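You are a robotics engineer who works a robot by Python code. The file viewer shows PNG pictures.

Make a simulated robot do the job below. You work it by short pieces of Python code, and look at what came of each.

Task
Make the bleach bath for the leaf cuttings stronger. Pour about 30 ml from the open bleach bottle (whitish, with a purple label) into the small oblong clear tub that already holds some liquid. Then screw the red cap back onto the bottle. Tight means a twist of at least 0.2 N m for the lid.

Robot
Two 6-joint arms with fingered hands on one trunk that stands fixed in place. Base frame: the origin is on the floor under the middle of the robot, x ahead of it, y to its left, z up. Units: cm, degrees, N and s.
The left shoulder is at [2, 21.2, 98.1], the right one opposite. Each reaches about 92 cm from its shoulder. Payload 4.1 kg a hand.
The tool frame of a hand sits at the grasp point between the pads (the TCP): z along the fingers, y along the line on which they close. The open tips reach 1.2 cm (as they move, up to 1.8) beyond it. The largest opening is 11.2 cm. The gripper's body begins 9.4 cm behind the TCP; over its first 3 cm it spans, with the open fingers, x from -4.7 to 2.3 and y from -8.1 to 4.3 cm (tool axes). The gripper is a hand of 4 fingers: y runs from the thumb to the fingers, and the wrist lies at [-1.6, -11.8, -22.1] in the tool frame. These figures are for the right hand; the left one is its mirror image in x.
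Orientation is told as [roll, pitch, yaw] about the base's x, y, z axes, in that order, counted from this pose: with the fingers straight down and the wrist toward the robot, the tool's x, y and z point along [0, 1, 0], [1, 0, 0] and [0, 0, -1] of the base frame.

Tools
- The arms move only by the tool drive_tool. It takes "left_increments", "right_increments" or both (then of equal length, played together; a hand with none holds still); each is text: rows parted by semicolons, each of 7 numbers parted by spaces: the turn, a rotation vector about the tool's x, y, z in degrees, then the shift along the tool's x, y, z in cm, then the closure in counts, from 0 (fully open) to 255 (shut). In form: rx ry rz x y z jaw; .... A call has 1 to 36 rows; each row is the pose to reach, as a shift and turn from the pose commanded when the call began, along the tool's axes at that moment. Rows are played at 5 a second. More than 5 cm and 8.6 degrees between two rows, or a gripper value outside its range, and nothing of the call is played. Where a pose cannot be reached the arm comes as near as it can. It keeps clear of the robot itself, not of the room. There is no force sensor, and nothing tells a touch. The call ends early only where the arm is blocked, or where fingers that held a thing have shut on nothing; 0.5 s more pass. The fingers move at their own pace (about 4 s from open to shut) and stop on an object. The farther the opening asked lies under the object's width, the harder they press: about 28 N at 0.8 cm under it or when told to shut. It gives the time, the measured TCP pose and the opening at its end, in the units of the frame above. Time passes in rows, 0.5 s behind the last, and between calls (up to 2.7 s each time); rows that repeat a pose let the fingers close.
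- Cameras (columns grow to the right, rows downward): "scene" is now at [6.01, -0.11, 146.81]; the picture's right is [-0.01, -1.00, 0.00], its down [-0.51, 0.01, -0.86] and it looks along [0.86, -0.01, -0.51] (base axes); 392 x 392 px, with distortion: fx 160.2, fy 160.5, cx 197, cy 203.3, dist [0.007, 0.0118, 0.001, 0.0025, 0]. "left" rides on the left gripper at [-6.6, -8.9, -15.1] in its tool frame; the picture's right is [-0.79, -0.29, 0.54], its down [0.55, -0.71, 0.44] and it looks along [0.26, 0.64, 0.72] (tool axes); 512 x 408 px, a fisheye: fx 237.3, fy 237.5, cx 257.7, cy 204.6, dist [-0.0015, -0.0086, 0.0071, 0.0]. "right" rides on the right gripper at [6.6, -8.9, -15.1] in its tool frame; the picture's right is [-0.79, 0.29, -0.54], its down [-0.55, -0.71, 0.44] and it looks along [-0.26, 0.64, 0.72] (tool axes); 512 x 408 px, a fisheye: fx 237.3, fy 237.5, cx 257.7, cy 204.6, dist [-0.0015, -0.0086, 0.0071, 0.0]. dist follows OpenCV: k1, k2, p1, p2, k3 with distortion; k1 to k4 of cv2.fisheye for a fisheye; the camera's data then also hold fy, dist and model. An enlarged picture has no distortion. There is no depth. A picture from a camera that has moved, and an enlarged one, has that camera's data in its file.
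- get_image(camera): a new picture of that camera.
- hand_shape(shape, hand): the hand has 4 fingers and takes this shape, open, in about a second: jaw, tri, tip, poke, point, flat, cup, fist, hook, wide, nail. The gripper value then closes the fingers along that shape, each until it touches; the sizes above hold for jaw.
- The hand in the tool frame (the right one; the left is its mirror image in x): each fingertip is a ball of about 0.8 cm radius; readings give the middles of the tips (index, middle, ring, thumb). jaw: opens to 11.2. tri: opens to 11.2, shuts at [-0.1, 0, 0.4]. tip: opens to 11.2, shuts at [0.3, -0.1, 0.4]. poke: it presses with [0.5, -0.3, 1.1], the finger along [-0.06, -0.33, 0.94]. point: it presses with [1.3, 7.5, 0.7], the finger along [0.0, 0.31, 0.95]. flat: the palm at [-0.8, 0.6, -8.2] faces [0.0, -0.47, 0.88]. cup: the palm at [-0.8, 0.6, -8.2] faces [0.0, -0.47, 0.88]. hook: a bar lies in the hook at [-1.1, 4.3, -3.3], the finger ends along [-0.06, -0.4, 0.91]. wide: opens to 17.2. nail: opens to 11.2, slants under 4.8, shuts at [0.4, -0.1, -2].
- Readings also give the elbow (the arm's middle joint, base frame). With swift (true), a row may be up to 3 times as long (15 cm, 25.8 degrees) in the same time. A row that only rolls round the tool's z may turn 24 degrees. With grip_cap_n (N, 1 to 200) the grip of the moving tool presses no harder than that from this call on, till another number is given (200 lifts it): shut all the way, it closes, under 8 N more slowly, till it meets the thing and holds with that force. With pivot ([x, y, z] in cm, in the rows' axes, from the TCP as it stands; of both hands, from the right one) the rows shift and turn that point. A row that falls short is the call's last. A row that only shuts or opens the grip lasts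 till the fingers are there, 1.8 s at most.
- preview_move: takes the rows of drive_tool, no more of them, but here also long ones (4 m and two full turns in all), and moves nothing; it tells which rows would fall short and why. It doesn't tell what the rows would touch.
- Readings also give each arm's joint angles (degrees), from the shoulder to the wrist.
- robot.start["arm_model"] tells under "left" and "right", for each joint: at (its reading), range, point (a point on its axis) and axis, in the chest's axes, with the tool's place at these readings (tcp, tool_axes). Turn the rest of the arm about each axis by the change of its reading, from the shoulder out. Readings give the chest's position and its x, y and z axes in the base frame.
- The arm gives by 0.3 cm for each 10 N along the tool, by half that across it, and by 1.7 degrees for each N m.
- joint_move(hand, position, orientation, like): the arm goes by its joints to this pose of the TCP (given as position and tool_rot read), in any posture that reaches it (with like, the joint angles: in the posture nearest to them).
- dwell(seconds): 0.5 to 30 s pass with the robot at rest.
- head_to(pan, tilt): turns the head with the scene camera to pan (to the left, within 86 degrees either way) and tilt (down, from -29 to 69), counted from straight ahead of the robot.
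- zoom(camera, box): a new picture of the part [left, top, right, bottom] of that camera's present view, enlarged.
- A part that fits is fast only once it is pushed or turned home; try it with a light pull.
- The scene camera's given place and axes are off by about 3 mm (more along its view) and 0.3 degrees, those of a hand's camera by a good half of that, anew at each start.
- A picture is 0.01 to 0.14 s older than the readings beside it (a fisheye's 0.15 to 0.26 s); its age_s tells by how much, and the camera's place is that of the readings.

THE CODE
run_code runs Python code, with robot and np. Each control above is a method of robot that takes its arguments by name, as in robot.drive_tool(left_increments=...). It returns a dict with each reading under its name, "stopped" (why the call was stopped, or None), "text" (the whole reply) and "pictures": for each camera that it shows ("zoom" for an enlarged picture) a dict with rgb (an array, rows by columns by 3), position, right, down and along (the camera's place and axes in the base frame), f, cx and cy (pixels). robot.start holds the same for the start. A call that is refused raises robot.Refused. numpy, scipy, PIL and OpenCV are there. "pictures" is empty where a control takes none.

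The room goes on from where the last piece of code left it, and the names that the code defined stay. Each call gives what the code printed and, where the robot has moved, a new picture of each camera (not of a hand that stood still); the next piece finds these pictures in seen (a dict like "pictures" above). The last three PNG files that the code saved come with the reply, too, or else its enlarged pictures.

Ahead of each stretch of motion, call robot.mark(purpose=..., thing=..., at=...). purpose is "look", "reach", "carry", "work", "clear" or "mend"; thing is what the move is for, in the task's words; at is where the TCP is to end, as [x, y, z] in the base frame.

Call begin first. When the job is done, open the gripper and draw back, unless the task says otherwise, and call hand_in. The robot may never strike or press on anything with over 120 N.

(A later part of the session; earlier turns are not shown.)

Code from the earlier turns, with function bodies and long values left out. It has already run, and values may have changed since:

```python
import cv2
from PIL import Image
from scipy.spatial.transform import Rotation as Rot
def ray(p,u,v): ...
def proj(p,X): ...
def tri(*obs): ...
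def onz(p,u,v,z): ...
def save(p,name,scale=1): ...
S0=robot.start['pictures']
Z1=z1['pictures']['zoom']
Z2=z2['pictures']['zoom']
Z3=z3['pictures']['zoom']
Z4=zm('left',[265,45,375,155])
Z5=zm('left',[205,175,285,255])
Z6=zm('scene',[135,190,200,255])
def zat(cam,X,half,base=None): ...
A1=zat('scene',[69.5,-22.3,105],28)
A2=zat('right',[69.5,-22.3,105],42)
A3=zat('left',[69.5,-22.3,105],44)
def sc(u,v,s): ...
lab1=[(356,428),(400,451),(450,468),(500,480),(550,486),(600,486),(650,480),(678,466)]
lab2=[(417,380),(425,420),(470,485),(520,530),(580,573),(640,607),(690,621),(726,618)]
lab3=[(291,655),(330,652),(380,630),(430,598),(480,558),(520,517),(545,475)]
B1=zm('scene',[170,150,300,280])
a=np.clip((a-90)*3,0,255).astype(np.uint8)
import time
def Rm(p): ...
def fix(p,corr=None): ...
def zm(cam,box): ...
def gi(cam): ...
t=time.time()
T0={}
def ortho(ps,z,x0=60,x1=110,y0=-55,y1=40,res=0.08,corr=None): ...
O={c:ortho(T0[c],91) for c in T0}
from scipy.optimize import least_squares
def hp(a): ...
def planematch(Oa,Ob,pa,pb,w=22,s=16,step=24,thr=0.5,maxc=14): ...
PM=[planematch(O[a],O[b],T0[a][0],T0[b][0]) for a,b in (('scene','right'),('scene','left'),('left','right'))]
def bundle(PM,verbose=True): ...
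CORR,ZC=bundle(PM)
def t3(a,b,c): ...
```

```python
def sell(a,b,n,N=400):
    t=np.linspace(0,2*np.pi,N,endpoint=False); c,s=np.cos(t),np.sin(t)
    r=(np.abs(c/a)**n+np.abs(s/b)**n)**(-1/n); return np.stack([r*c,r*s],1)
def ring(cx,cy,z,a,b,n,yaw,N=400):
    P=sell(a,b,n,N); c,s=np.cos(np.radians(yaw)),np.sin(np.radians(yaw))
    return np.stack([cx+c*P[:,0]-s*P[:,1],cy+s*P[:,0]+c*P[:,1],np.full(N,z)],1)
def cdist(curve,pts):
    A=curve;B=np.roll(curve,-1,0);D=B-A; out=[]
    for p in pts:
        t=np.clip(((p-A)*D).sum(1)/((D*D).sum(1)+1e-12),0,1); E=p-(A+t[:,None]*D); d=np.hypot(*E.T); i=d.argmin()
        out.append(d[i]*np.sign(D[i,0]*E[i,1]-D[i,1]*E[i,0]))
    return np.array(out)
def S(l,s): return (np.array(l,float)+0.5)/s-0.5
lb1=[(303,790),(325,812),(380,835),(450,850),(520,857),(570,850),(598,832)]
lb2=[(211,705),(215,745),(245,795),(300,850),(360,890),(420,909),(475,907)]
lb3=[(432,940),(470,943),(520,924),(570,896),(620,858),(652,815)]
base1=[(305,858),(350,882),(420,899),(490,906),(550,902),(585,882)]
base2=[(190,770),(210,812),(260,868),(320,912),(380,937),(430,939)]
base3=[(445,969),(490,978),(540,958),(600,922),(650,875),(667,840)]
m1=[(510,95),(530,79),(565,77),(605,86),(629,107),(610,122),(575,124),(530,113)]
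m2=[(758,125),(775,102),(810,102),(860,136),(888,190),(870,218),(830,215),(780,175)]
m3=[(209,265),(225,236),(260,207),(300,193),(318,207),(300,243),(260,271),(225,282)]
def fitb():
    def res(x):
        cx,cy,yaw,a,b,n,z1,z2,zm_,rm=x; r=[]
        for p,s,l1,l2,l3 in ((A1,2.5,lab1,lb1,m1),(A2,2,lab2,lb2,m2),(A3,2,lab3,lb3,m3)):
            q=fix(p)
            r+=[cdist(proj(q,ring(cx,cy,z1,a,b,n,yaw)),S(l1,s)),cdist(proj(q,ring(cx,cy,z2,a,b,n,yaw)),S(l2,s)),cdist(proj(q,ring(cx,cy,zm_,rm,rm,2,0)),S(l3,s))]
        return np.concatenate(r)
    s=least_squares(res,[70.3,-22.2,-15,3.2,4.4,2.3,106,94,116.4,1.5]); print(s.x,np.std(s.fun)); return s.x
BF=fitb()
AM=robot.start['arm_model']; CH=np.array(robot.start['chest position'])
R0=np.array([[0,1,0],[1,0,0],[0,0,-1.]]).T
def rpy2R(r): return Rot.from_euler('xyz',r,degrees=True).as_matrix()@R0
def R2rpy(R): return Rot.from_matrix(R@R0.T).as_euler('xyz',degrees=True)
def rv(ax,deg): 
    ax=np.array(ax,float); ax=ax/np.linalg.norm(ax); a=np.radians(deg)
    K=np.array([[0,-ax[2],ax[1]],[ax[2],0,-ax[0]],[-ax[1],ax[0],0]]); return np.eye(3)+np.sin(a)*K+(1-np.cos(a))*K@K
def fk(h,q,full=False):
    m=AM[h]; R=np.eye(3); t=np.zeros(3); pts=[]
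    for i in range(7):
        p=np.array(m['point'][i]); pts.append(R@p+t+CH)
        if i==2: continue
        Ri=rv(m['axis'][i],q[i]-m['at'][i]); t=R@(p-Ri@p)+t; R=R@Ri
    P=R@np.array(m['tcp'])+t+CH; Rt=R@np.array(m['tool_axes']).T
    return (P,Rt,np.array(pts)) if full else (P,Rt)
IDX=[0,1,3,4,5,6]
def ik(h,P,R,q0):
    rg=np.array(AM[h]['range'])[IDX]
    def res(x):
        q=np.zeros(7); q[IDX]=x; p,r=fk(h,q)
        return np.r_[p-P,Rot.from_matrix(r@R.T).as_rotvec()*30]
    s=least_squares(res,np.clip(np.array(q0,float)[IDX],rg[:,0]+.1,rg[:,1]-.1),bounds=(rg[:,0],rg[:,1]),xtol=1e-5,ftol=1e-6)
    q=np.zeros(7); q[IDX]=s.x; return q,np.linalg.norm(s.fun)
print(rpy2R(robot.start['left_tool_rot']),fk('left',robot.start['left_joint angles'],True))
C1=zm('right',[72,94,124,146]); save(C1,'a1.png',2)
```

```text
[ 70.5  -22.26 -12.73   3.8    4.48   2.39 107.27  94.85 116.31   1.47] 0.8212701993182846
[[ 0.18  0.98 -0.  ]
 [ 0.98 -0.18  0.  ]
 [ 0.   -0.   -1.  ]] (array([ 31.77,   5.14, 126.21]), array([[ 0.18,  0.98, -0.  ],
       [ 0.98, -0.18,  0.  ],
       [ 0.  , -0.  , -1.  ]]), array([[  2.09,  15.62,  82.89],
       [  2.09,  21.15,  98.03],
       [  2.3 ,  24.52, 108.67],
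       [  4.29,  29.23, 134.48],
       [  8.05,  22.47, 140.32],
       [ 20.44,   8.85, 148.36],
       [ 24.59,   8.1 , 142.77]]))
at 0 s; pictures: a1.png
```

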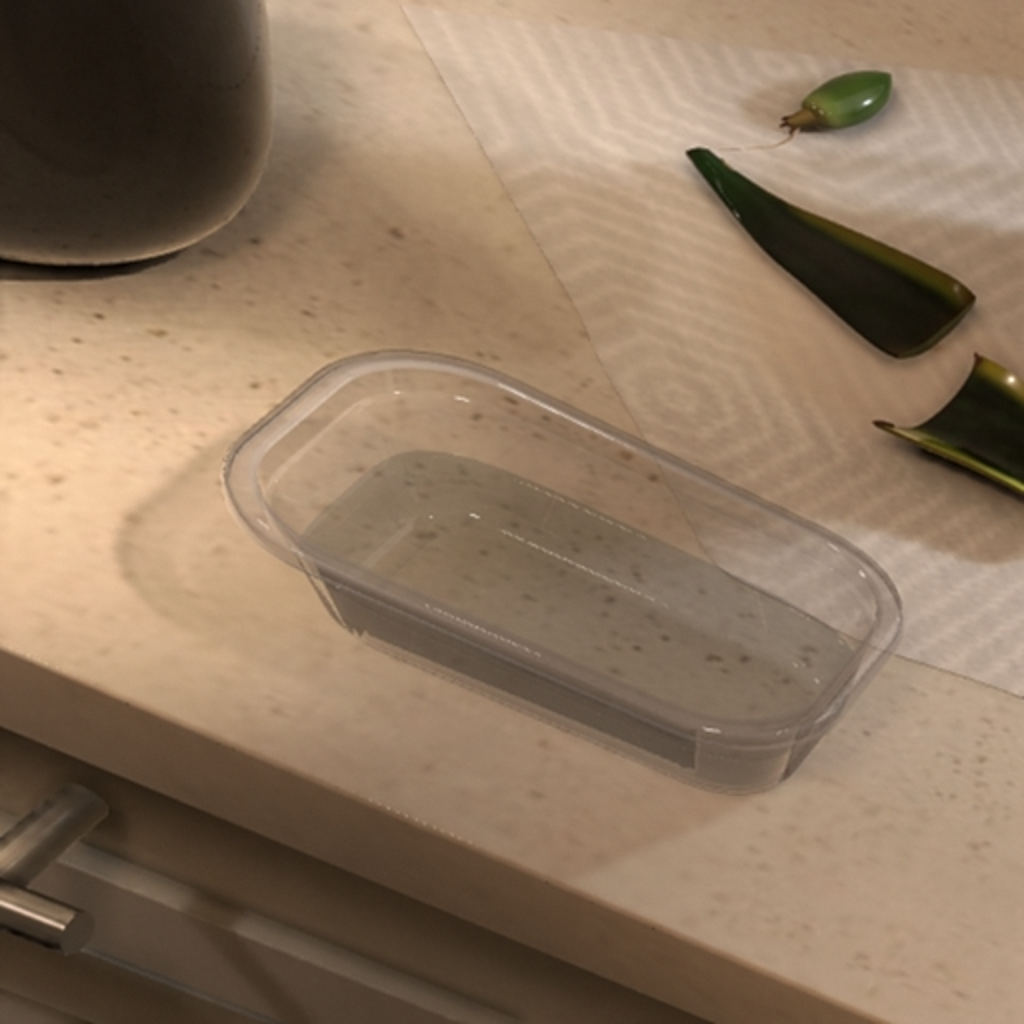

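```python
qL=np.array(robot.start['left_joint angles']); qR=np.array(robot.start['right_joint angles'])
def chain(h,poses,q,n=6,show=True):
    P0,Ra=fk(h,q)
    for name,P,R in poses:
        d=Rot.from_matrix(R@Ra.T).as_rotvec(); worst=0; m6=999
        for s in np.linspace(0,1,n+1)[1:]:
            q,e=ik(h,P0+(np.array(P)-P0)*s,Rot.from_rotvec(d*s).as_matrix()@Ra,q); worst=max(worst,e); m6=min(m6,abs(q[5]))
        pts=fk(h,q,True)[2]
        if show: print(h,name,q.round(0),'err',round(e,2),round(worst,2),'min|j6|',round(m6),'elbow',pts[3].round(0),'wrist',pts[5].round(0))
        P0,Ra=np.array(P,float),R
    return q
chain('right',[('pre',[67.5,-35,104],rpy2R([85,0,-13])),('grasp',[70.8,-21,102],rpy2R([90,0,-13])),('t45',[67,1,103],rpy2R([45,0,-3])),('t60',[67,-1,102],rpy2R([30,0,0])),('t85',[67,-3,100],rpy2R([5,0,0])),('up',[58,-8,106],rpy2R([80,0,-10])),('hold',[45,-5,88],rpy2R([90,0,-10]))],qR)
for psi in (10,13,16,20):
    chain('left',[('watch',[70,28,110],rpy2R([-25,-15,-15])),('cap%d'%psi,[74.5,-11.9,94.5],rpy2R([0,-psi,-22]))],qL)
for C in ([45,-5,102],[45,0,95],[42,0,110],[48,0,105],[45,0,117]):
  for psi in (15,0):
    q=chain('left',[('screw',C,rpy2R([0,-psi,-22]))],qL,show=False); out=[]
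    for sg in (1,-1):
        qq=q.copy(); y=-22
        while abs(y+22)<200:
            q2,e=ik('left',np.array(C,float),rpy2R([0,-psi,y+sg*10]),qq)
            if e>0.05: break
            qq=q2; y+=sg*10
        out.append((y,qq.round(0)))
    print(C,psi,out)
```

```text
right pre [ 29.  46.   0.  52.  75.  65. -20.] err 0.0 0.0 min|j6| 46 elbow [ 28. -42. 115.] wrist [ 51. -54. 104.]
right grasp [ 18.  48.   0.  65.  91.  54. -36.] err 0.0 0.0 min|j6| 54 elbow [ 31. -38. 116.] wrist [ 54. -40. 100.]
right t45 [-20.  40.   0.  75.  12.  21.  22.] err 0.0 0.0 min|j6| 21 elbow [ 27. -22. 126.] wrist [ 54. -15. 117.]
right t60 [-22.  41.   0.  74. -12.  28.  34.] err 0.0 0.0 min|j6| 22 elbow [ 27. -20. 126.] wrist [ 55. -13. 120.]
right t85 [-27.  45.   0.  74. -45.  41.  51.] err 0.0 0.0 min|j6| 29 elbow [ 28. -17. 125.] wrist [ 55.  -7. 122.]
right up [  6.  27.   0. 102. 102.  42. -57.] err 0.0 0.0 min|j6| 15 elbow [ 22. -34. 127.] wrist [ 43. -28. 108.]
right hold [  21.   56.    0.  130.  119.   79. -110.] err 0.0 0.0 min|j6| 47 elbow [ 33. -38. 111.] wrist [ 30. -25.  86.]
left watch [  5.  46.   0.  25.  23.  69. -23.] err 0.0 0.0 min|j6| 47 elbow [ 31.  32. 119.] wrist [ 57.  43. 126.]
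left cap10 [-32.  73.   0.  33. -32.  40.  20.] err 0.0 0.0 min|j6| 28 elbow [ 33.   6. 112.] wrist [ 61.  -5. 114.]
left watch [  5.  46.   0.  25.  23.  69. -23.] err 0.0 0.0 min|j6| 47 elbow [ 31.  32. 119.] wrist [ 57.  43. 126.]
left cap13 [-31.  67.   0.  48. -42.  29.  31.] err 0.0 0.0 min|j6| 22 elbow [ 33.   8. 115.] wrist [ 60.  -4. 113.]
left watch [  5.  46.   0.  25.  23.  69. -23.] err 0.0 0.0 min|j6| 47 elbow [ 31.  32. 119.] wrist [ 57.  43. 126.]
left cap16 [-30.  64.   0.  59. -58.  21.  48.] err 0.0 0.0 min|j6| 16 elbow [ 33.   9. 116.] wrist [ 59.  -4. 113.]
left watch [  5.  46.   0.  25.  23.  69. -23.] err 0.0 0.0 min|j6| 47 elbow [ 31.  32. 119.] wrist [ 57.  43. 126.]
left cap20 [-26.  61.   0.  69. -93.  14.  81.] err 0.0 0.0 min|j6| 8 elbow [ 33.  12. 117.] wrist [ 58.  -3. 111.]
[45, -5, 102] 15 [(78, array([-56.,  58.,   0.,  70., -45., 111., 139.])), (-32, array([ -31.,   17.,    0.,  130., -131.,   15.,  119.]))]
[45, -5, 102] 0 [(98, array([-51.,  58.,   0.,  57., -30., 114., 150.])), (-152, array([ -34.,   57.,    0.,   36.,   19.,  113., -109.]))]
[45, 0, 95] 15 [(98, array([-48.,  61.,   0.,  72., -36., 111., 156.])), (-22, array([ -23.,   20.,    0.,  139., -151.,   28.,  141.]))]
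[45, 0, 95] 0 [(118, array([-44.,  56.,   0.,  68., -22., 107., 169.])), (-182, array([ -33.,   59.,    0.,   50.,    5.,  113., -142.]))]
[42, 0, 110] 15 [(68, array([-59.,  41.,   0.,  85., -49., 108., 132.])), (-132, array([-25.,  42.,   0.,  48.,  34., 109., -94.]))]
[42, 0, 110] 0 [(88, array([-54.,  43.,   0.,  69., -34., 114., 141.])), (-142, array([-33.,  43.,   0.,  45.,  20., 112., -99.]))]
[48, 0, 105] 15 [(78, array([-51.,  53.,   0.,  71., -50., 110., 134.])), (-132, array([ -12.,   54.,    0.,   46., -153., -108.,   68.]))]
[48, 0, 105] 0 [(88, array([-48.,  51.,   0.,  64., -38., 109., 137.])), (-132, array([-28.,  51.,   0.,  38.,  20., 108., -96.]))]
[45, 0, 117] 15 [(58, array([-58.,  40.,   0.,  74., -57., 108., 114.])), (-112, array([-25.,  40.,   0.,  37.,  35., 105., -74.]))]
[45, 0, 117] 0 [(68, array([-54.,  43.,   0.,  57., -45., 114., 113.])), (-112, array([-33.,  43.,   0.,  29.,  21., 110., -70.]))]
at 0 s; pictures: none, as the robot has not moved
```

```python
CAMR={h:np.array(AM[h]['tool_axes'])@Rm(S0[h]) for h in ('left','right')}
CAMP={'left':np.array([-6.6,-8.9,-15.1]),'right':np.array([6.6,-8.9,-15.1])}
with np.printoptions(precision=4): print(CAMR)
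for h in CAMR: print(h,S0[h]['position']-np.array(AM[h]['tool_axes']).T@CAMP[h])
def vcam(h,P,R):
    q=dict(S0[h]); M=R@CAMR[h]; q['right'],q['down'],q['along']=M.T; q['position']=np.array(P)+R@CAMP[h]; q['cam']=h; return q
CMD={h:[0.5*(np.array(robot.start[h+'_position'])+S0[h]['position']-np.array(AM[h]['tool_axes']).T@CAMP[h]),rpy2R([0,0,-10.33]),0] for h in ('left','right')}
def rows(h,path):
    P0,Ra,_=CMD[h]; out=[]
    for P,R,j in path:
        r=Rot.from_matrix(Ra.T@R).as_rotvec(degrees=True); t=Ra.T@(np.array(P)-P0)
        out.append(' '.join('%.3f'%v for v in (*r,*t))+' %d'%round(j))
    return '; '.join(out)
def check(h,path,q=None,show=True):
    q=np.array(LAST[h+'_joint angles']) if q is None else q; P0,Ra,_=CMD[h]; ds=[];da=[];es=[];qs=[q]
    for P,R,j in path:
        ds.append(np.linalg.norm(P-P0)); da.append(np.degrees(Rot.from_matrix(Ra.T@R).magnitude())); P0,Ra=P,R
        q,e=ik(h,P,R,q); es.append(e); qs.append(q)
    qs=np.array(qs)
    if show: print(h,len(path),'rows; max step %.2f cm %.1f deg; ik err %.2f; max dq %.0f; min|j6| %.0f'%(max(ds),max(da),max(es),np.abs(np.diff(qs,axis=0)).max(),np.abs(qs[:,5]).min()),'end',q.round(0))
    return qs
LAST=robot.start
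def drive(left=None,right=None,quiet=False,**kw):
    global LAST
    a={}
    if left: a['left_increments']=rows('left',left)
    if right: a['right_increments']=rows('right',right)
    r=robot.drive_tool(**a,**kw); LAST=r
    for h,p in (('left',left),('right',right)):
        if p:
            CMD[h]=[np.array(p[-1][0],float),p[-1][1],p[-1][2]]
            if not quiet: print('t',r['time_s'],h,'cmd',CMD[h][0],R2rpy(CMD[h][1]),'is',r[h+'_position'],r[h+'_tool_rot'],'w',r[h+'_grip_width'])
    if r['stopped']: print('STOPPED',r['text'])
    return r
def prev(left=None,right=None):
    a={}
    if left: a['left_increments']=rows('left',left)
    if right: a['right_increments']=rows('right',right)
    print(robot.preview_move(**a)['text'])
def ease(n,ramp=0.3):
    t=(np.arange(n*20)+0.5)/(n*20); v=np.minimum(1,np.minimum(t,1-t)/ramp); v=np.sin(v*np.pi/2); s=np.cumsum(v)/v.sum(); return s[19::20]
def bez(pts,s):
    pts=[np.array(p,float) for p in pts]
    while len(pts)>1: pts=[a+(b-a)*s for a,b in zip(pts[:-1],pts[1:])]
    return pts[0]
def seg(start,P,R,j,n,via=(),ramp=0.3):
    P0,Ra,j0=start; d=Rot.from_matrix(R@Ra.T).as_rotvec()
    return [(bez([P0,*via,P],s),Rot.from_rotvec(d*s).as_matrix()@Ra,j0+(j-j0)*s) for s in ease(n,ramp)]
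for P,r in (([70,28,110],[-25,-15,-15]),([68,24,112],[-25,-18,-15]),([66,23,112],[-30,-15,-20]),([67,24,110],[-20,-13,-15]),([66,22,110],[-20,-13,-22])):
    v=vcam('left',P,rpy2R(r)); print(P,r,'cam',v['position'],proj(v,[[67,11,109],[67,12,102],[67.3,14.5,94],[70,20,94],[64,20,94]]).round(0).tolist(),ik('left',np.array(P),rpy2R(r),[5,46,0,25,23,69,-23]))
rimpts=[(222,470),(270,410),(340,360),(400,350),(480,367),(650,443),(820,525),(885,572),(903,625),(860,690),(800,735),(740,748),(660,724),(480,640),(300,560),(245,522)]
for z in (96,96.5): print(np.array([onz(fix(C1),*sc(u,v,2),z)[:2] for u,v in rimpts]).T)
print('bowl rim',np.array([onz(fix(Z3),u,v,101) for u,v in ((13,88),(60,68),(160,98),(212,150),(150,172),(60,140))]))
```

```text
{'left': array([[-0.7923,  0.5519,  0.2601],
       [-0.2848, -0.7116,  0.6423],
       [ 0.5395,  0.4349,  0.721 ]]), 'right': array([[-0.7924, -0.5527, -0.2581],
       [ 0.287 , -0.7112,  0.6417],
       [-0.5383,  0.4343,  0.7222]])}
left [ 31.61   5.13 126.13]
right [ 33.46 -20.49 130.23]
[70, 28, 110] [-25, -15, -15] cam [ 57.68  31.71 123.61] [[414.0, 190.0], [400.0, 241.0], [376.0, 288.0], [336.0, 299.0], [365.0, 328.0]] (array([  5.23,  46.39,   0.  ,  24.53,  23.09,  68.63, -23.44]), np.float64(1.0272514824665062e-12))
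[68, 24, 112] [-25, -18, -15] cam [ 55.01  27.89 124.92] [[378.0, 215.0], [368.0, 264.0], [349.0, 308.0], [308.0, 318.0], [334.0, 347.0]] (array([  1.29,  35.45,   0.  ,  46.6 ,  24.82,  54.75, -26.59]), np.float64(1.8216243926768917e-14))
[66, 23, 112] [-30, -15, -20] cam [ 54.57  29.11 125.52] [[346.0, 212.0], [336.0, 258.0], [318.0, 301.0], [279.0, 311.0], [306.0, 338.0]] (array([  2.89,  38.55,   0.  ,  39.01,  29.27,  66.9 , -26.49]), np.float64(3.4028181838104134e-14))
[67, 24, 110] [-20, -13, -15] cam [ 54.78  26.2  124.02] [[374.0, 185.0], [367.0, 237.0], [350.0, 282.0], [308.0, 293.0], [335.0, 323.0]] (array([ -1.25,  33.83,   0.  ,  52.39,  15.65,  52.07, -22.01]), np.float64(6.716165588561739e-13))
[66, 22, 110] [-20, -13, -22] cam [ 54.14  25.67 124.02] [[343.0, 186.0], [341.0, 237.0], [330.0, 283.0], [289.0, 298.0], [318.0, 325.0]] (array([ -1.6 ,  35.32,   0.  ,  49.13,  19.48,  57.91, -27.69]), np.float64(3.7003834524475307e-14))
[[64.95 67.03 69.25 70.36 71.04 71.43 71.67 71.3  70.03 67.55 65.5  64.38
  63.99 63.89 63.69 63.96]
 [19.53 19.93 19.96 19.47 18.3  15.05 11.52  9.88  8.83  8.52  8.73  9.38
  10.78 14.2  17.39 18.53]]
[[64.55 66.61 68.81 69.9  70.58 70.97 71.2  70.84 69.58 67.13 65.1  63.99
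  63.6  63.5  63.31 63.58]
 [19.21 19.61 19.64 19.14 17.98 14.77 11.27  9.65  8.62  8.31  8.52  9.16
  10.55 13.94 17.09 18.22]]
bowl rim [[ 70.19  33.68 101.  ]
 [ 74.58  34.02 101.  ]
 [ 77.49  29.57 101.  ]
 [ 75.11  24.52 101.  ]
 [ 69.34  25.06 101.  ]
 [ 67.81  29.41 101.  ]]
at 0 s; pictures: none, as the robot has not moved
```

```python
pR=seg(CMD['right'],[68.0,-33.3,102.6],rpy2R([90,0,-13]),0,18,via=[[61,-41,110]])
pL=seg(CMD['left'],[70,28,109],rpy2R([-22,-16,-15]),0,18,via=[[55,22,120]])
check('right',pR);check('left',pL);prev(pL,pR)
robot.mark(purpose='reach',thing='bleach bottle',at=[68.0,-33.3,102.6])
r=robot.hand_shape(shape='tri',hand='left'); LAST=r; print(r['text'])
pL=[(P,R,min(150,12*(i+1))) for i,(P,R,j) in enumerate(pL)]
r=drive(pL,pR); print(r['text'])
```

```text
right 18 rows; max step 4.58 cm 6.4 deg; ik err 0.00; max dq 13; min|j6| 51 end [ 29.  48.   0.  55.  82.  65. -24.]
left 18 rows; max step 3.77 cm 2.0 deg; ik err 0.00; max dq 7; min|j6| 49 end [  5.  42.   0.  36.  22.  60. -27.]
every row is in reach
left fingertips at the last pose, as now bent (base frame): [[75.5, 25.2, 110.9], [76.4, 27.2, 110.1], [77.1, 29.3, 109.6], [64.1, 29.5, 107.2]]
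right fingertips at the last pose, as now bent (base frame): [[74.2, -34.3, 103.8], [74.3, -34.3, 101.5], [74.2, -34.7, 99.2], [61.8, -31.6, 102.6]]
time_s: 0.9
left_position: [31.6, 5.27, 126.18]
left_tool_rot: [0.1, 0.1, -10.1]
left_grip_width: 11.2
left_shape: tri
left_fingertips: [[-1.23, 6.33, 0.38], [1.11, 6.37, 0.48], [2.81, -1.8, -3.69], [-0.04, -6.46, 0.21]]
left_joint angles: [-65.8, 2.6, 0.0, 90.2, -38.0, 82.9, 52.3]
left_elbow: [4.1, 29.01, 134.31]
right_position: [33.48, -20.57, 130.18]
right_tool_rot: [-0.1, 0.0, -10.3]
right_grip_width: 11.17
right_shape: jaw
right_fingertips: [[1.23, 6.35, 0.35], [-1.05, 6.37, 0.4], [-3.33, 6.47, -0.01], [0.03, -6.34, 0.21]]
right_joint angles: [-54.5, -3.5, 0.0, 82.6, -44.7, 95.6, 51.3]
right_elbow: [2.78, -32.77, 133.5]
chest position: [0.09, -0.04, 98.03]
chest axes: [[1.0, 0.0, 0.0], [0.0, 1.0, 0.0], [0.0, 0.0, 1.0]]
head pan, tilt: [-0.7, 30.8]
t 5.0 left cmd [ 70.  28. 109.] [-22. -16. -15.] is [69.98, 27.87, 109.2] [-22.0, -16.0, -15.1] w 4.64
t 5.0 right cmd [ 68.  -33.3 102.6] [ 90.   0. -13.] is [67.99, -33.25, 102.56] [90.1, -0.1, -12.8] w 11.19
time_s: 5.0
left_position: [69.98, 27.87, 109.2]
left_tool_rot: [-22.0, -16.0, -15.1]
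left_grip_width: 4.64
left_shape: tri
left_fingertips: [[-0.86, 3.08, 0.38], [1.0, 3.07, 0.39], [2.67, -2.12, -4.53], [-0.04, -3.21, 0.32]]
left_joint angles: [4.5, 42.5, 0.0, 35.0, 22.0, 60.6, -26.9]
left_elbow: [29.86, 31.82, 120.74]
right_position: [67.99, -33.25, 102.56]
right_tool_rot: [90.1, -0.1, -12.8]
right_grip_width: 11.19
right_shape: jaw
right_fingertips: [[1.23, 6.35, 0.35], [-1.05, 6.37, 0.4], [-3.33, 6.47, -0.01], [0.03, -6.34, 0.21]]
right_joint angles: [28.7, 48.2, 0.0, 54.9, 81.9, 65.3, -24.5]
right_elbow: [28.2, -42.39, 113.75]
left joints allow a turn about the tool's z of: [10.0, -70.0]
right joints allow a turn about the tool's z of: [60.0, -50.0]
chest position: [0.09, -0.04, 98.03]
chest axes: [[1.0, 0.0, 0.0], [0.0, 1.0, 0.0], [0.0, 0.0, 1.0]]
head pan, tilt: [-0.7, 30.8]
at 5 s; pictures: scene, right, left
```

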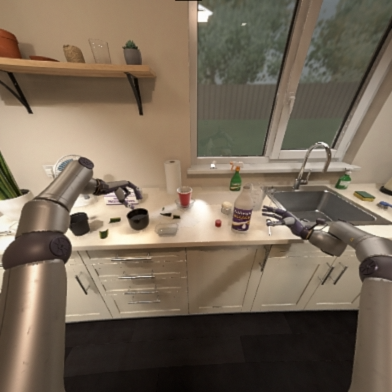

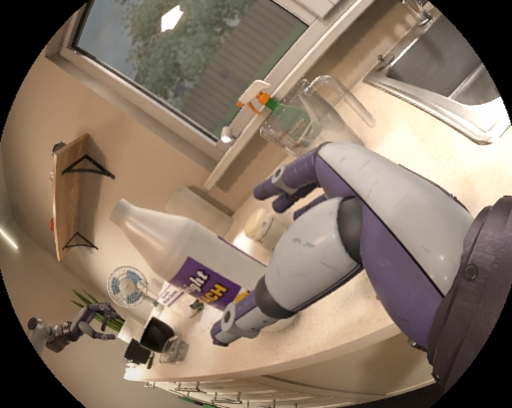

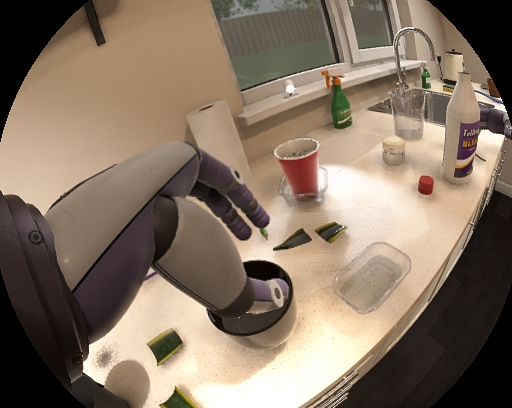

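```python
S1={c:dict(seen[c],cam=c) for c in seen}
TL1=[zat('left',X,50,S1['left']) for X in ([67,14,92],[80,15,92],[76,2,92],[80,-10,92],[98,-8,92])]
TS1=[zat('scene',[x,y,92],32,S1['scene']) for x,y in ((70,14),(72,-8),(92,-8),(72,-40))]
TUB_L0=zm('left',[326,230,420,324]); TUB_S0=TS1[0]
D1=zm('left',[395,68,512,198]); D2=zm('right',[100,170,270,340])
OL1=ortho(TL1,ZC); OS1=ortho(TS1,ZC)
PM.append(planematch(OS1,OL1,TS1[0],TL1[0],s=24,thr=0.45,maxc=20))
print(len(PM[-1][2]))
CORR,ZC=bundle(PM)
save(TUB_L0,'a1.png',2);save(D1,'a2.png',2);save(D2,'a3.png',2)
```

```text
230
scene right 269 0.019
scene left 288 0.02
left right 206 0.02
scene left 230 0.03
[-0.16 -0.5  -0.18 -0.16 -0.09 -0.15 -0.06 -0.1   0.11 -0.15  0.07 -0.46
  0.13 -0.25  0.15 -0.03  0.05 -0.11 91.36] 
 [0.06 0.07 0.06 0.13 0.12 0.14 0.05 0.06 0.07 0.11 0.12 0.11 0.07 0.07
 0.07 0.11 0.13 0.11 0.11]
at 5 s; pictures: a1.png, a2.png, a3.png
```

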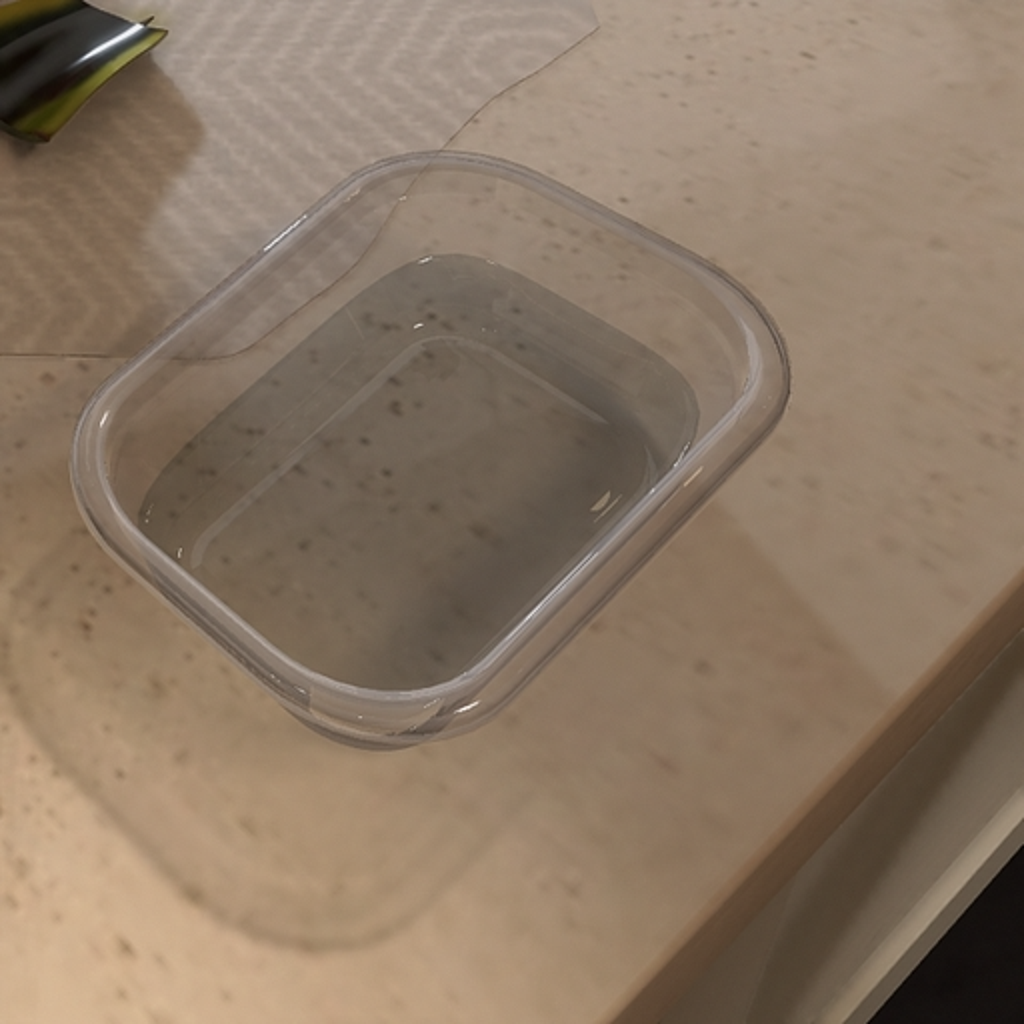

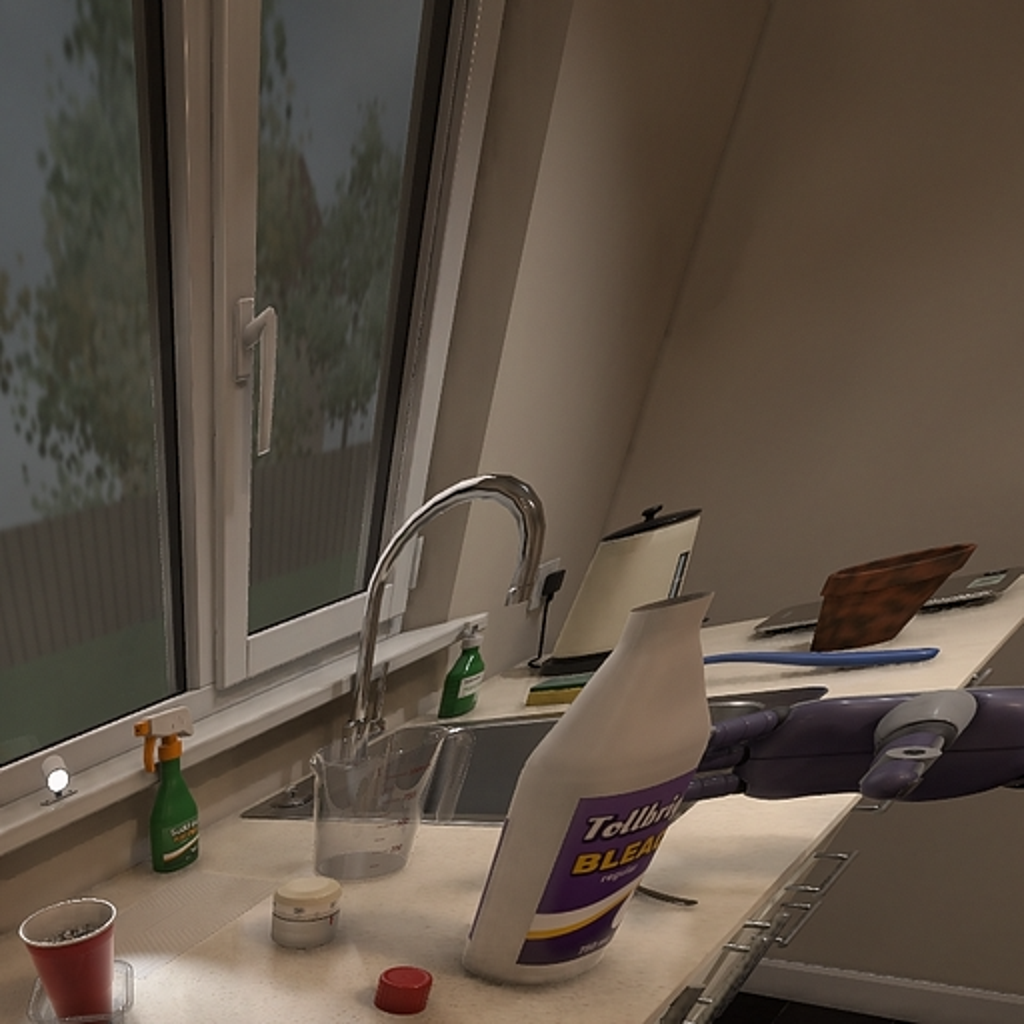

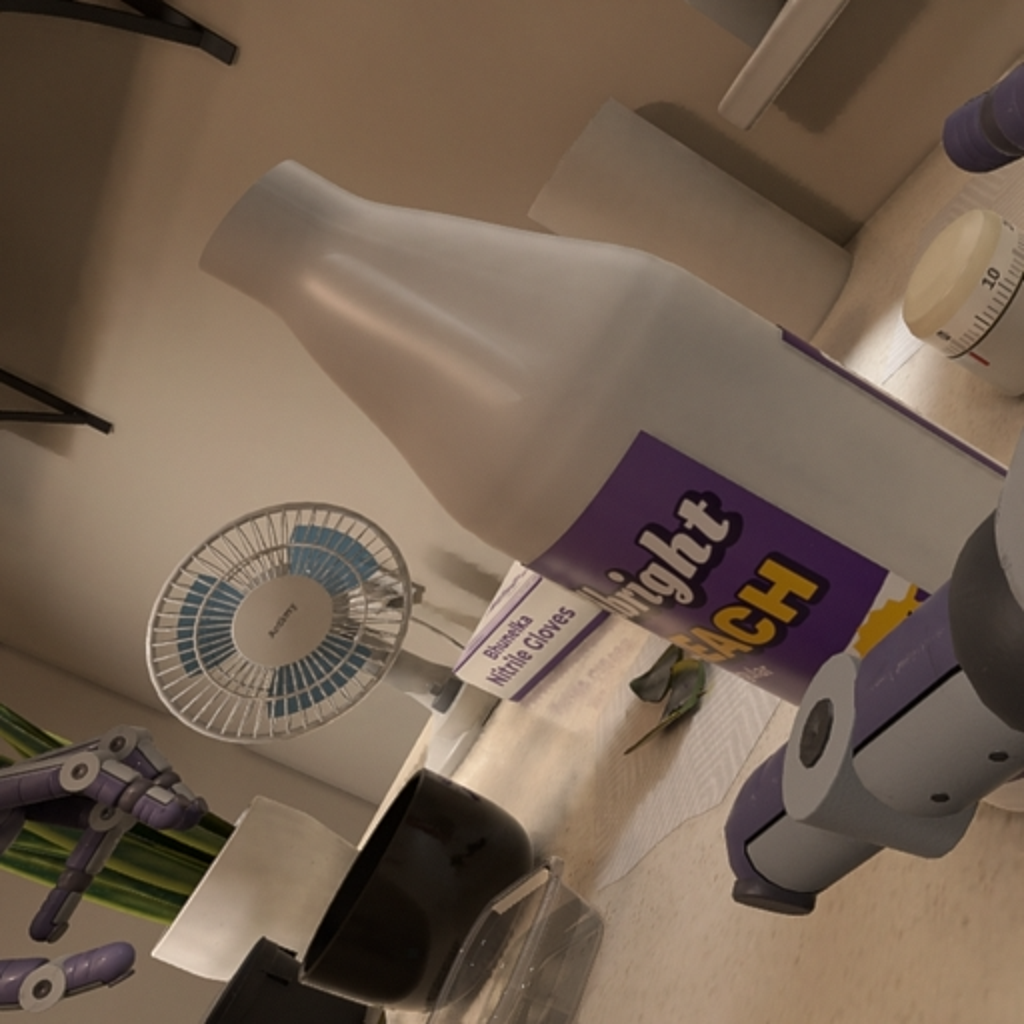

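```python
def srad(t,a,b,n): return (np.abs(np.cos(t)/a)**n+np.abs(np.sin(t)/b)**n)**(-1/n)
def bimp(L,sh):
    # L: points in bottle frame, origin at mouth centre, z up; returns radial distance outside the wall
    a,b,n,rm,dn,ds=sh; d=-L[...,2]; t=np.arctan2(L[...,1],L[...,0]); r=np.hypot(L[...,0],L[...,1])
    sp=lambda x:0.25*np.logaddexp(0,x/0.25)
    w=(sp(d-dn)-sp(d-ds))/(ds-dn)
    return r-(rm+(srad(t,a,b,n)-rm)*w)
def silres(q,pts,M,Rb,sh,f=bimp):
    out=[]
    for u,v in pts:
        o,d=ray(q,u,v); o=Rb.T@(o-M); d=Rb.T@d; t0=-(o[:2]@d[:2])/(d[:2]@d[:2])
        out.append(f(o+(t0+np.linspace(-5,5,201))[:,None]*d,sh).min())
    return np.array(out)
sil={'A1':(A1,2.5,[(505,125),(470,198),(420,255),(380,305),(352,430),(335,540),(312,690),(298,800),(623,145),(640,238),(665,300),(686,420),(660,560),(625,720),(600,830)]),
'A2':(A2,2,[(740,147),(680,190),(600,220),(540,243),(440,335),(340,500),(260,620),(205,710),(860,240),(833,320),(824,420),(770,565),(680,675),(540,840)]),
'A3':(A3,2,[(222,300),(237,380),(232,470),(255,610),(330,740),(400,880),(330,240),(400,305),(460,345),(545,460),(590,590),(645,750)]),
'D1':(D1,2,[(625,628),(590,680),(550,728),(505,810),(480,890),(468,940),(706,615),(704,680),(709,720),(690,790),(640,880),(612,940)]),
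'D2':(D2,2,[(310,170),(345,190),(430,211),(520,227),(600,242),(700,280),(780,326),(900,399),(1000,464),(215,275),(255,298),(320,365),(380,430),(440,502),(500,550),(600,603),(700,657),(790,703)])}
pts_top=[(A1,2.5,lab1),(A2,2,lab2),(A3,2,lab3),(D1,2,[(581,799),(620,793),(660,783),(694,770)]),(D2,2,[(641,430),(605,483),(570,530),(530,566),(779,325),(783,339)])]
pts_bot=[(A1,2.5,lb1),(A2,2,lb2),(A3,2,lb3),(D1,2,[(516,963),(560,962),(600,949)])]
pts_m=[(A1,2.5,m1),(A2,2,m2),(A3,2,m3),(D1,2,[(633,610),(670,598),(713,592),(675,604)]),(D2,2,[(199,263),(220,225),(250,187),(288,160)])]
def fitb():
    def res(x):
        cx,cy,cz,yaw,z1,z2=x[:6]; sh=x[6:12]; a,b,n,rm=sh[:4]; r=[]
        def F(p):
            q=fix(p)
            if p is D2: q['position']=q['position']+x[12:15]
            if p is D1: q['position']=q['position']+x[15:18]
            return q
        for PS,z,aa in ((pts_top,z1,(a,b,n)),(pts_bot,z2,(a,b,n)),(pts_m,cz,(rm,rm,2))):
            for p,s,l in PS:
                q=F(p); k=(np.array([cx,cy,z])-q['position'])@q['along']/q['f']
                r.append(cdist(proj(q,ring(cx,cy,z,*aa,yaw)),S(l,s))*k)
        for p,s,l in sil.values(): r.append(silres(F(p),S(l,s),x[:3],rv([0,0,1],yaw),sh))
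        r.append(x[12:]*0.3)
        return np.concatenate(r)
    s=least_squares(res,[71.5,-22.6,115.7,-13,106,94,3.8,4.5,2.4,1.5,2,7.5,0,0,0,0,0,0]); print(s.x,np.std(s.fun)); return s.x
BF=fitb(); SH=BF[6:12]
def view(p,X,span,N=900,up=(0,0,1)):
    q=fix(p); d=np.array(X)-q['position']; D=np.linalg.norm(d); d/=D; r=np.cross(d,up); r/=np.linalg.norm(r); dn=np.cross(d,r)
    o=dict(position=q['position'],right=r,down=dn,along=d,f=N*D/span,cx=(N-1)/2,cy=(N-1)/2)
    U,V=np.meshgrid(np.arange(N),np.arange(N)); P=q['position']+d+((U.ravel()-o['cx'])/o['f'])[:,None]*r+((V.ravel()-o['cy'])/o['f'])[:,None]*dn
    uv=proj(q,P).reshape(N,N,2).astype(np.float32); o['rgb']=cv2.remap(p['rgb'],uv[...,0],uv[...,1],cv2.INTER_CUBIC); return o
TUB_S0=zat('scene',[68.5,14.5,93],18,S1['scene']); TUB_R0=zat('right',[68.5,14.5,93],26,S1['right'])
V1=view(TUB_S0,[68.5,14.5,93.5],15); V2=view(TUB_R0,[68.5,14.5,93.5],12); save(V1,'a1.png'); save(V2,'a2.png')
CAP_L=zat('left',[75,-12,93],20,S1['left']); V3=view(CAP_L,[75,-12,93],7,450); CAP_S=zat('scene',[75,-12,93],12,S1['scene']); V4=view(CAP_S,[75,-12,93],7,450)
V5=view(Z2,[75,-12,93],7,450);V6=view(Z4,[75,-12,93],7,450)
save(np.vstack([np.hstack([V3['rgb'],V4['rgb']]),np.hstack([V5['rgb'],V6['rgb']])]),'a3.png')
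```

```text
[ 71.4  -22.36 115.9  -16.94 106.29  93.58   3.35   4.32   2.81   1.47
   1.8    7.71   1.11   2.37   0.71  -0.27  -0.07   0.03] 0.13249921284110383
at 5 s; pictures: a1.png, a2.png, a3.png
```

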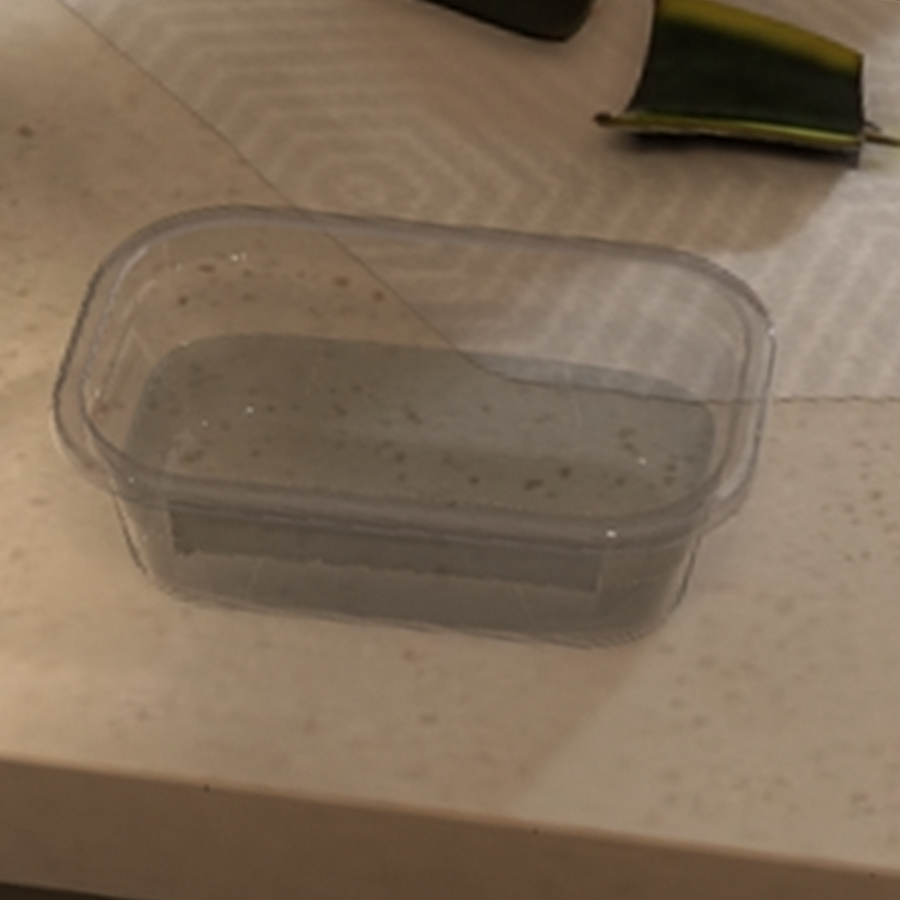

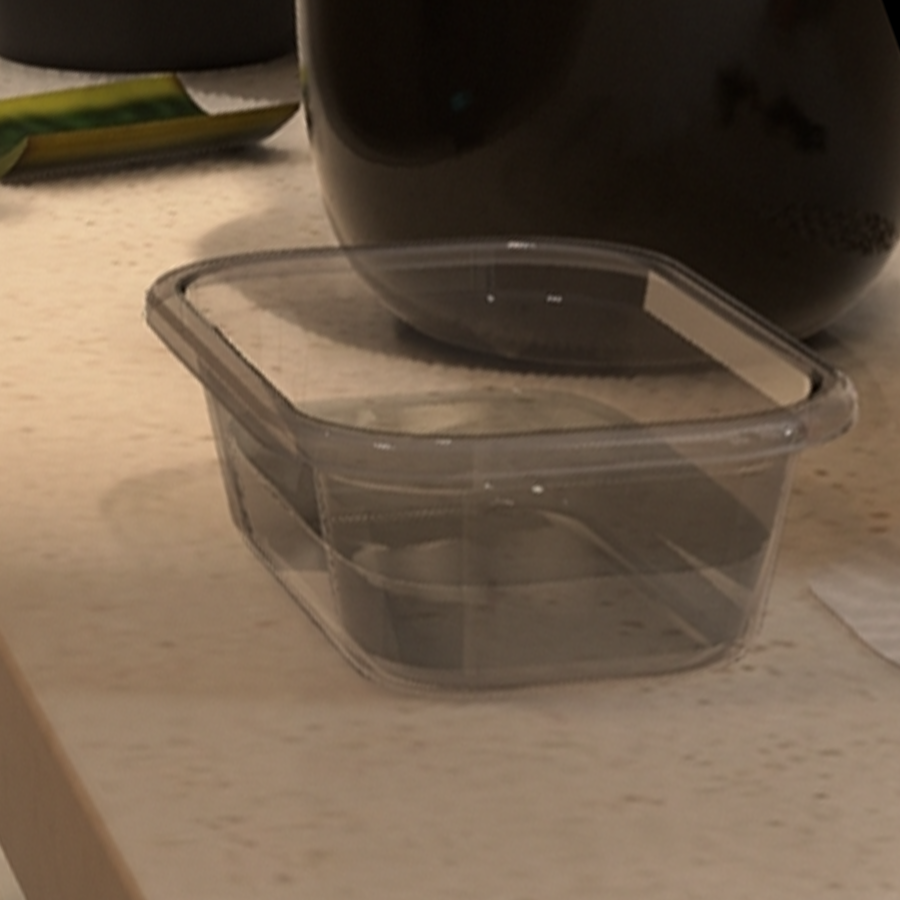

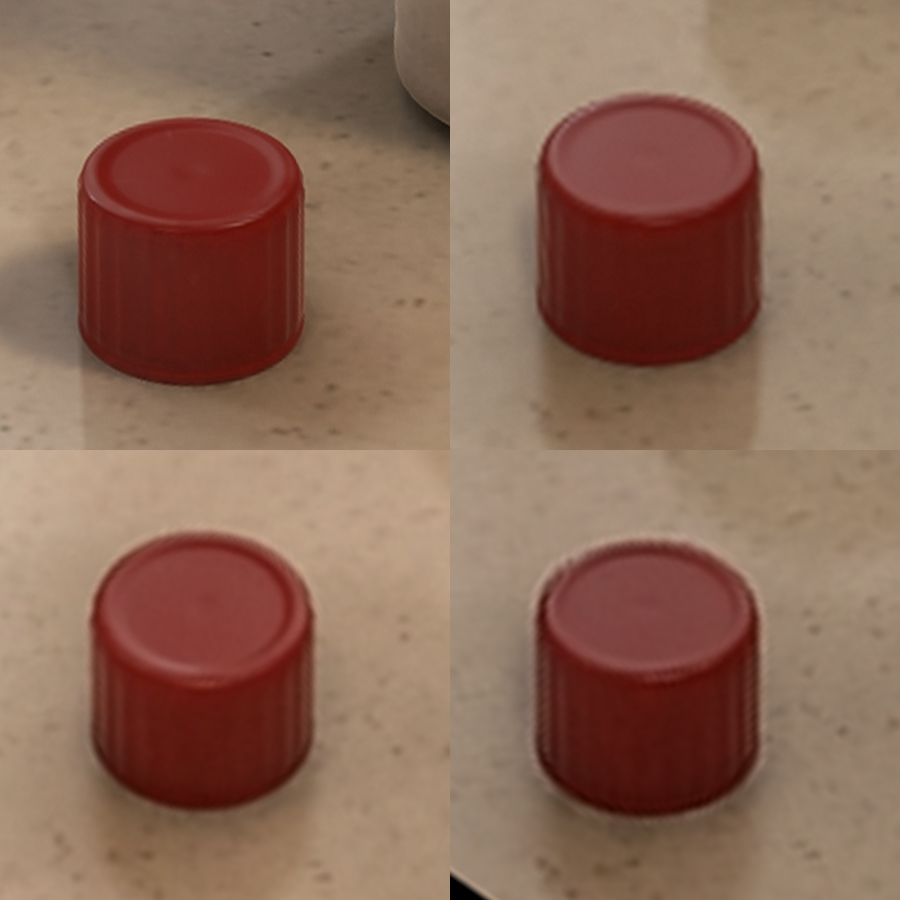

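```python
def bimp(L,sh):
    a,b,n,rm,dn,ds,ox,oy=sh; d=-L[...,2]
    sp=lambda x:0.25*np.logaddexp(0,x/0.25)
    w=(sp(d-dn)-sp(d-ds))/(ds-dn); X=L[...,0]-ox*w; Y=L[...,1]-oy*w
    return np.hypot(X,Y)-(rm+(srad(np.arctan2(Y,X),a,b,n)-rm)*w)
def fitb(x0):
    def res(x,rep=False):
        cx,cy,cz,yaw,z1,z2=x[:6]; sh=x[6:14]; a,b,n,rm=sh[:4]; r=[]
        bc=x[:3]+rv([0,0,1],yaw)@[sh[6],sh[7],0]
        def F(p):
            q=fix(p)
            if p is D2: q['position']=q['position']+x[14:17]
            if p is D1: q['position']=q['position']+x[17:20]
            return q
        for PS,z,aa,c in ((pts_top,z1,(a,b,n),bc),(pts_bot,z2,(a,b,n),bc),(pts_m,cz,(rm,rm,2),x)):
            for p,s,l in PS:
                q=F(p); k=(np.array([cx,cy,z])-q['position'])@q['along']/q['f']
                r.append(cdist(proj(q,ring(c[0],c[1],z,*aa,yaw)),S(l,s))*k)
        for p,s,l in sil.values(): r.append(silres(F(p),S(l,s),x[:3],rv([0,0,1],yaw),sh))
        r.append(x[14:]*0.5)
        if rep:
            for e in r: print(e)
        return np.concatenate(r)
    s=least_squares(res,x0); print(s.x,np.std(s.fun)); res(s.x,True); return s.x
BF=fitb([71.5,-22.6,115.7,-13,106,94,3.5,4.5,2.4,1.5,2,7.5,0,0,0,0,0,0,0,0]); SH=BF[6:14]
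print('mouth',tri((fix(A1),*sc(569,101,2.5)),(fix(D1),*sc(673,601,2)),(fix(D2),*sc(243,212,2))))
print('cap',tri((V3,191,172),(V4,200,158),(V5,203,155),(V6,200,155)))
print({a:b for a,b in D2.items() if a!='rgb'})
```

```text
Traceback (most recent call last):
  File "code13", line 25, in fitb
    s=least_squares(res,x0); print(s.x,np.std(s.fun)); res(s.x,True); return s.x
  File "code13", line 20, in res
    for p,s,l in sil.values(): r.append(silres(F(p),S(l,s),x[:3],rv([0,0,1],yaw),sh))
                                        ~~~~~~^^^^^^^^^^^^^^^^^^^^^^^^^^^^^^^^^^^^^^
  File "code12", line 13, in silres
    out.append(f(o+(t0+np.linspace(-5,5,201))[:,None]*d,sh).min())
               ~^^^^^^^^^^^^^^^^^^^^^^^^^^^^^^^^^^^^^^^^^^^
  File "code12", line 5, in bimp
    a,b,n,rm,dn,ds=sh; d=-L[...,2]; t=np.arctan2(L[...,1],L[...,0]); r=np.hypot(L[...,0],L[...,1])
    ^^^^^^^^^^^^^^
ValueError: too many values to unpack (expected 6)
at 5 s; pictures: none, as the robot has not moved
```

```python
silres.__defaults__=(bimp,)
BF=fitb([71.5,-22.6,115.7,-13,106,94,3.5,4.5,2.4,1.5,2,7.5,0,0,0,0,0,0,0,0]); SH=BF[6:14]
print('mouth',tri((fix(A1),*sc(569,101,2.5)),(fix(D1),*sc(673,601,2)),(fix(D2),*sc(243,212,2))))
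print('cap',tri((V3,191,172),(V4,200,158),(V5,203,155),(V6,200,155)))
print({a:b for a,b in D2.items() if a!='rgb'})
```

```text
[ 71.48 -22.4  115.87 -15.93 106.17  93.45   3.41   4.33   2.79   1.49
   1.82   7.79   0.1    0.01   0.83   1.72   0.59  -0.18   0.08  -0.  ] 0.15087993894228666
[ 0.08 -0.16 -0.11 -0.02 -0.04 -0.12 -0.1   0.07]
[ 0.06  0.02  0.03  0.01 -0.09 -0.16 -0.14  0.03]
[-0.02 -0.06 -0.03 -0.01 -0.08 -0.15 -0.01]
[-0.05 -0.14 -0.04  0.06]
[-0.16 -0.08  0.1   0.64  0.66  0.86]
[ 0.14  0.02 -0.07 -0.07 -0.12 -0.16 -0.03]
[ 0.07  0.08  0.14  0.25  0.16 -0.06 -0.01]
[ 0.06  0.   -0.02  0.04 -0.04 -0.13]
[-0.11 -0.02  0.07]
[ 0.04 -0.07 -0.09 -0.1  -0.04  0.03  0.03  0.03]
[ 0.05  0.02  0.04  0.01 -0.02 -0.03  0.03  0.01]
[ 0.03  0.01 -0.01 -0.04  0.03  0.08  0.01  0.02]
[ 0.03 -0.08  0.01  0.06]
[-0.14 -0.15 -0.19 -0.13]
[ 0.01 -0.14 -0.05 -0.03 -0.05  0.    0.07  0.04 -0.02 -0.14 -0.07 -0.
  0.08  0.04 -0.02]
[-0.   -0.04 -0.    0.03  0.04 -0.03  0.06  0.03 -0.03 -0.04  0.01 -0.06
 -0.01 -0.01]
[ 0.03 -0.02  0.01 -0.07 -0.28 -0.24 -0.06 -0.01  0.07  0.07  0.05  0.01]
[ 0.    0.02  0.01  0.12  0.14 -0.08  0.03 -0.05 -0.11  0.21 -0.02  0.07]
[-0.04 -0.03  0.17  0.16  0.11 -0.18 -0.11 -0.08 -0.13 -0.16 -0.14  0.08
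  0.06  0.11 -0.04 -0.04  0.01 -0.01]
[ 0.41  0.86  0.3  -0.09  0.04 -0.  ]
mouth (array([ 71.66, -22.51, 115.85]), [0.16, 0.06, 0.21])
cap (array([ 75.44, -11.69,  94.06]), [0.03, 0.04, 0.04, 0.05])
{'position': array([ 55.88, -45.91, 109.23]), 'right': array([ 0.16, -0.59, -0.79]), 'down': array([-0.59,  0.58, -0.56]), 'along': array([ 0.79,  0.56, -0.25]), 'f': 526.1, 'cx': 481.0, 'cy': 95.1, 'age_s': 0.252, 'cam': 'right'}
at 5 s; pictures: none, as the robot has not moved
```

```python
cdist_s=cdist
def cdist(c,p): return np.abs(cdist_s(c,p))
pts_top[4]=(D2,2,[(641,430),(605,483),(570,530)])
BF=fitb([71.65,-22.5,115.8,-13,106.2,93.5,3.7,4.5,2.4,1.5,2,7.7,0,0,0,0,0,0,0,0]); SH=BF[6:14]
def draw(q,curves,scale=1,col=(0,255,0),dots=False):
    im=np.array(Image.fromarray(q['rgb']).resize((int(q['rgb'].shape[1]*scale),int(q['rgb'].shape[0]*scale)),Image.BICUBIC))
    for i,c in enumerate(curves):
        uv=(proj(q,c)+0.5)*scale-0.5; cc=col[i] if isinstance(col,list) else col
        if dots:
            for u,v in uv[::dots]: cv2.circle(im,(int(round(u*16)),int(round(v*16))),20,cc,-1,cv2.LINE_AA,4)
        else: cv2.polylines(im,[np.round(uv*16).astype(np.int32)],True,cc,1,cv2.LINE_AA,4)
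    return im
def brings(M,Rb,sh,ds=None):
    a,b,n,rm,dn,dsh=sh[:6]; t=np.linspace(0,2*np.pi,120,endpoint=False); out=[]
    for d in (ds if ds is not None else (0,dn,dsh,BF[2]-BF[4],BF[2]-BF[5],BF[2]-ZC)):
        w=np.clip((d-dn)/(dsh-dn),0,1); r=rm+(srad(t,a,b,n)-rm)*w
        out.append(M+np.stack([r*np.cos(t),r*np.sin(t),np.full(120,-d)],1)@Rb.T)
    return out
cs=brings(BF[:3],rv([0,0,1],BF[3]),SH)
save(draw(fix(D2),cs,2),'a1.png');save(draw(fix(A3),cs,2),'a2.png')
```

```text
[ 71.47 -22.38 115.85 -14.36 106.36  93.63   3.56   4.34   2.72   1.49
   1.82   7.84   0.04   0.01  -0.13   0.41   0.03  -0.22   0.04   0.05] 0.0627026521411841
[0.14 0.1  0.06 0.03 0.03 0.04 0.01 0.1 ]
[0.06 0.02 0.02 0.01 0.07 0.11 0.08 0.05]
[0.06 0.   0.   0.03 0.03 0.08 0.02]
[0.07 0.07 0.03 0.05]
[0.04 0.02 0.06]
[0.17 0.04 0.08 0.06 0.08 0.1  0.02]
[0.06 0.04 0.07 0.19 0.14 0.04 0.01]
[0.1  0.01 0.05 0.02 0.02 0.1 ]
[0.04 0.06 0.01]
[0.02 0.05 0.06 0.07 0.03 0.01 0.01 0.  ]
[0.02 0.02 0.06 0.04 0.01 0.04 0.01 0.01]
[0.04 0.03 0.02 0.   0.02 0.05 0.02 0.01]
[0.05 0.01 0.02 0.03]
[0.03 0.01 0.03 0.02]
[ 0.   -0.13 -0.03 -0.01 -0.06 -0.01  0.06  0.03 -0.01 -0.1  -0.02 -0.01
  0.06  0.02 -0.03]
[-0.01 -0.03  0.02  0.05  0.03 -0.04  0.05  0.02 -0.02 -0.    0.06 -0.06
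 -0.01 -0.01]
[ 0.02 -0.01  0.03 -0.09 -0.3  -0.26 -0.06  0.02  0.12  0.04  0.03 -0.01]
[-0.04  0.01  0.01  0.07  0.1  -0.13  0.07 -0.01 -0.1   0.13 -0.1  -0.01]
[ 0.01  0.01  0.1   0.06 -0.02 -0.07  0.02  0.06 -0.   -0.03 -0.02  0.09
 -0.01 -0.03 -0.02  0.    0.05  0.03]
[-0.07  0.21  0.01 -0.11  0.02  0.03]
at 5 s; pictures: a1.png, a2.png
```

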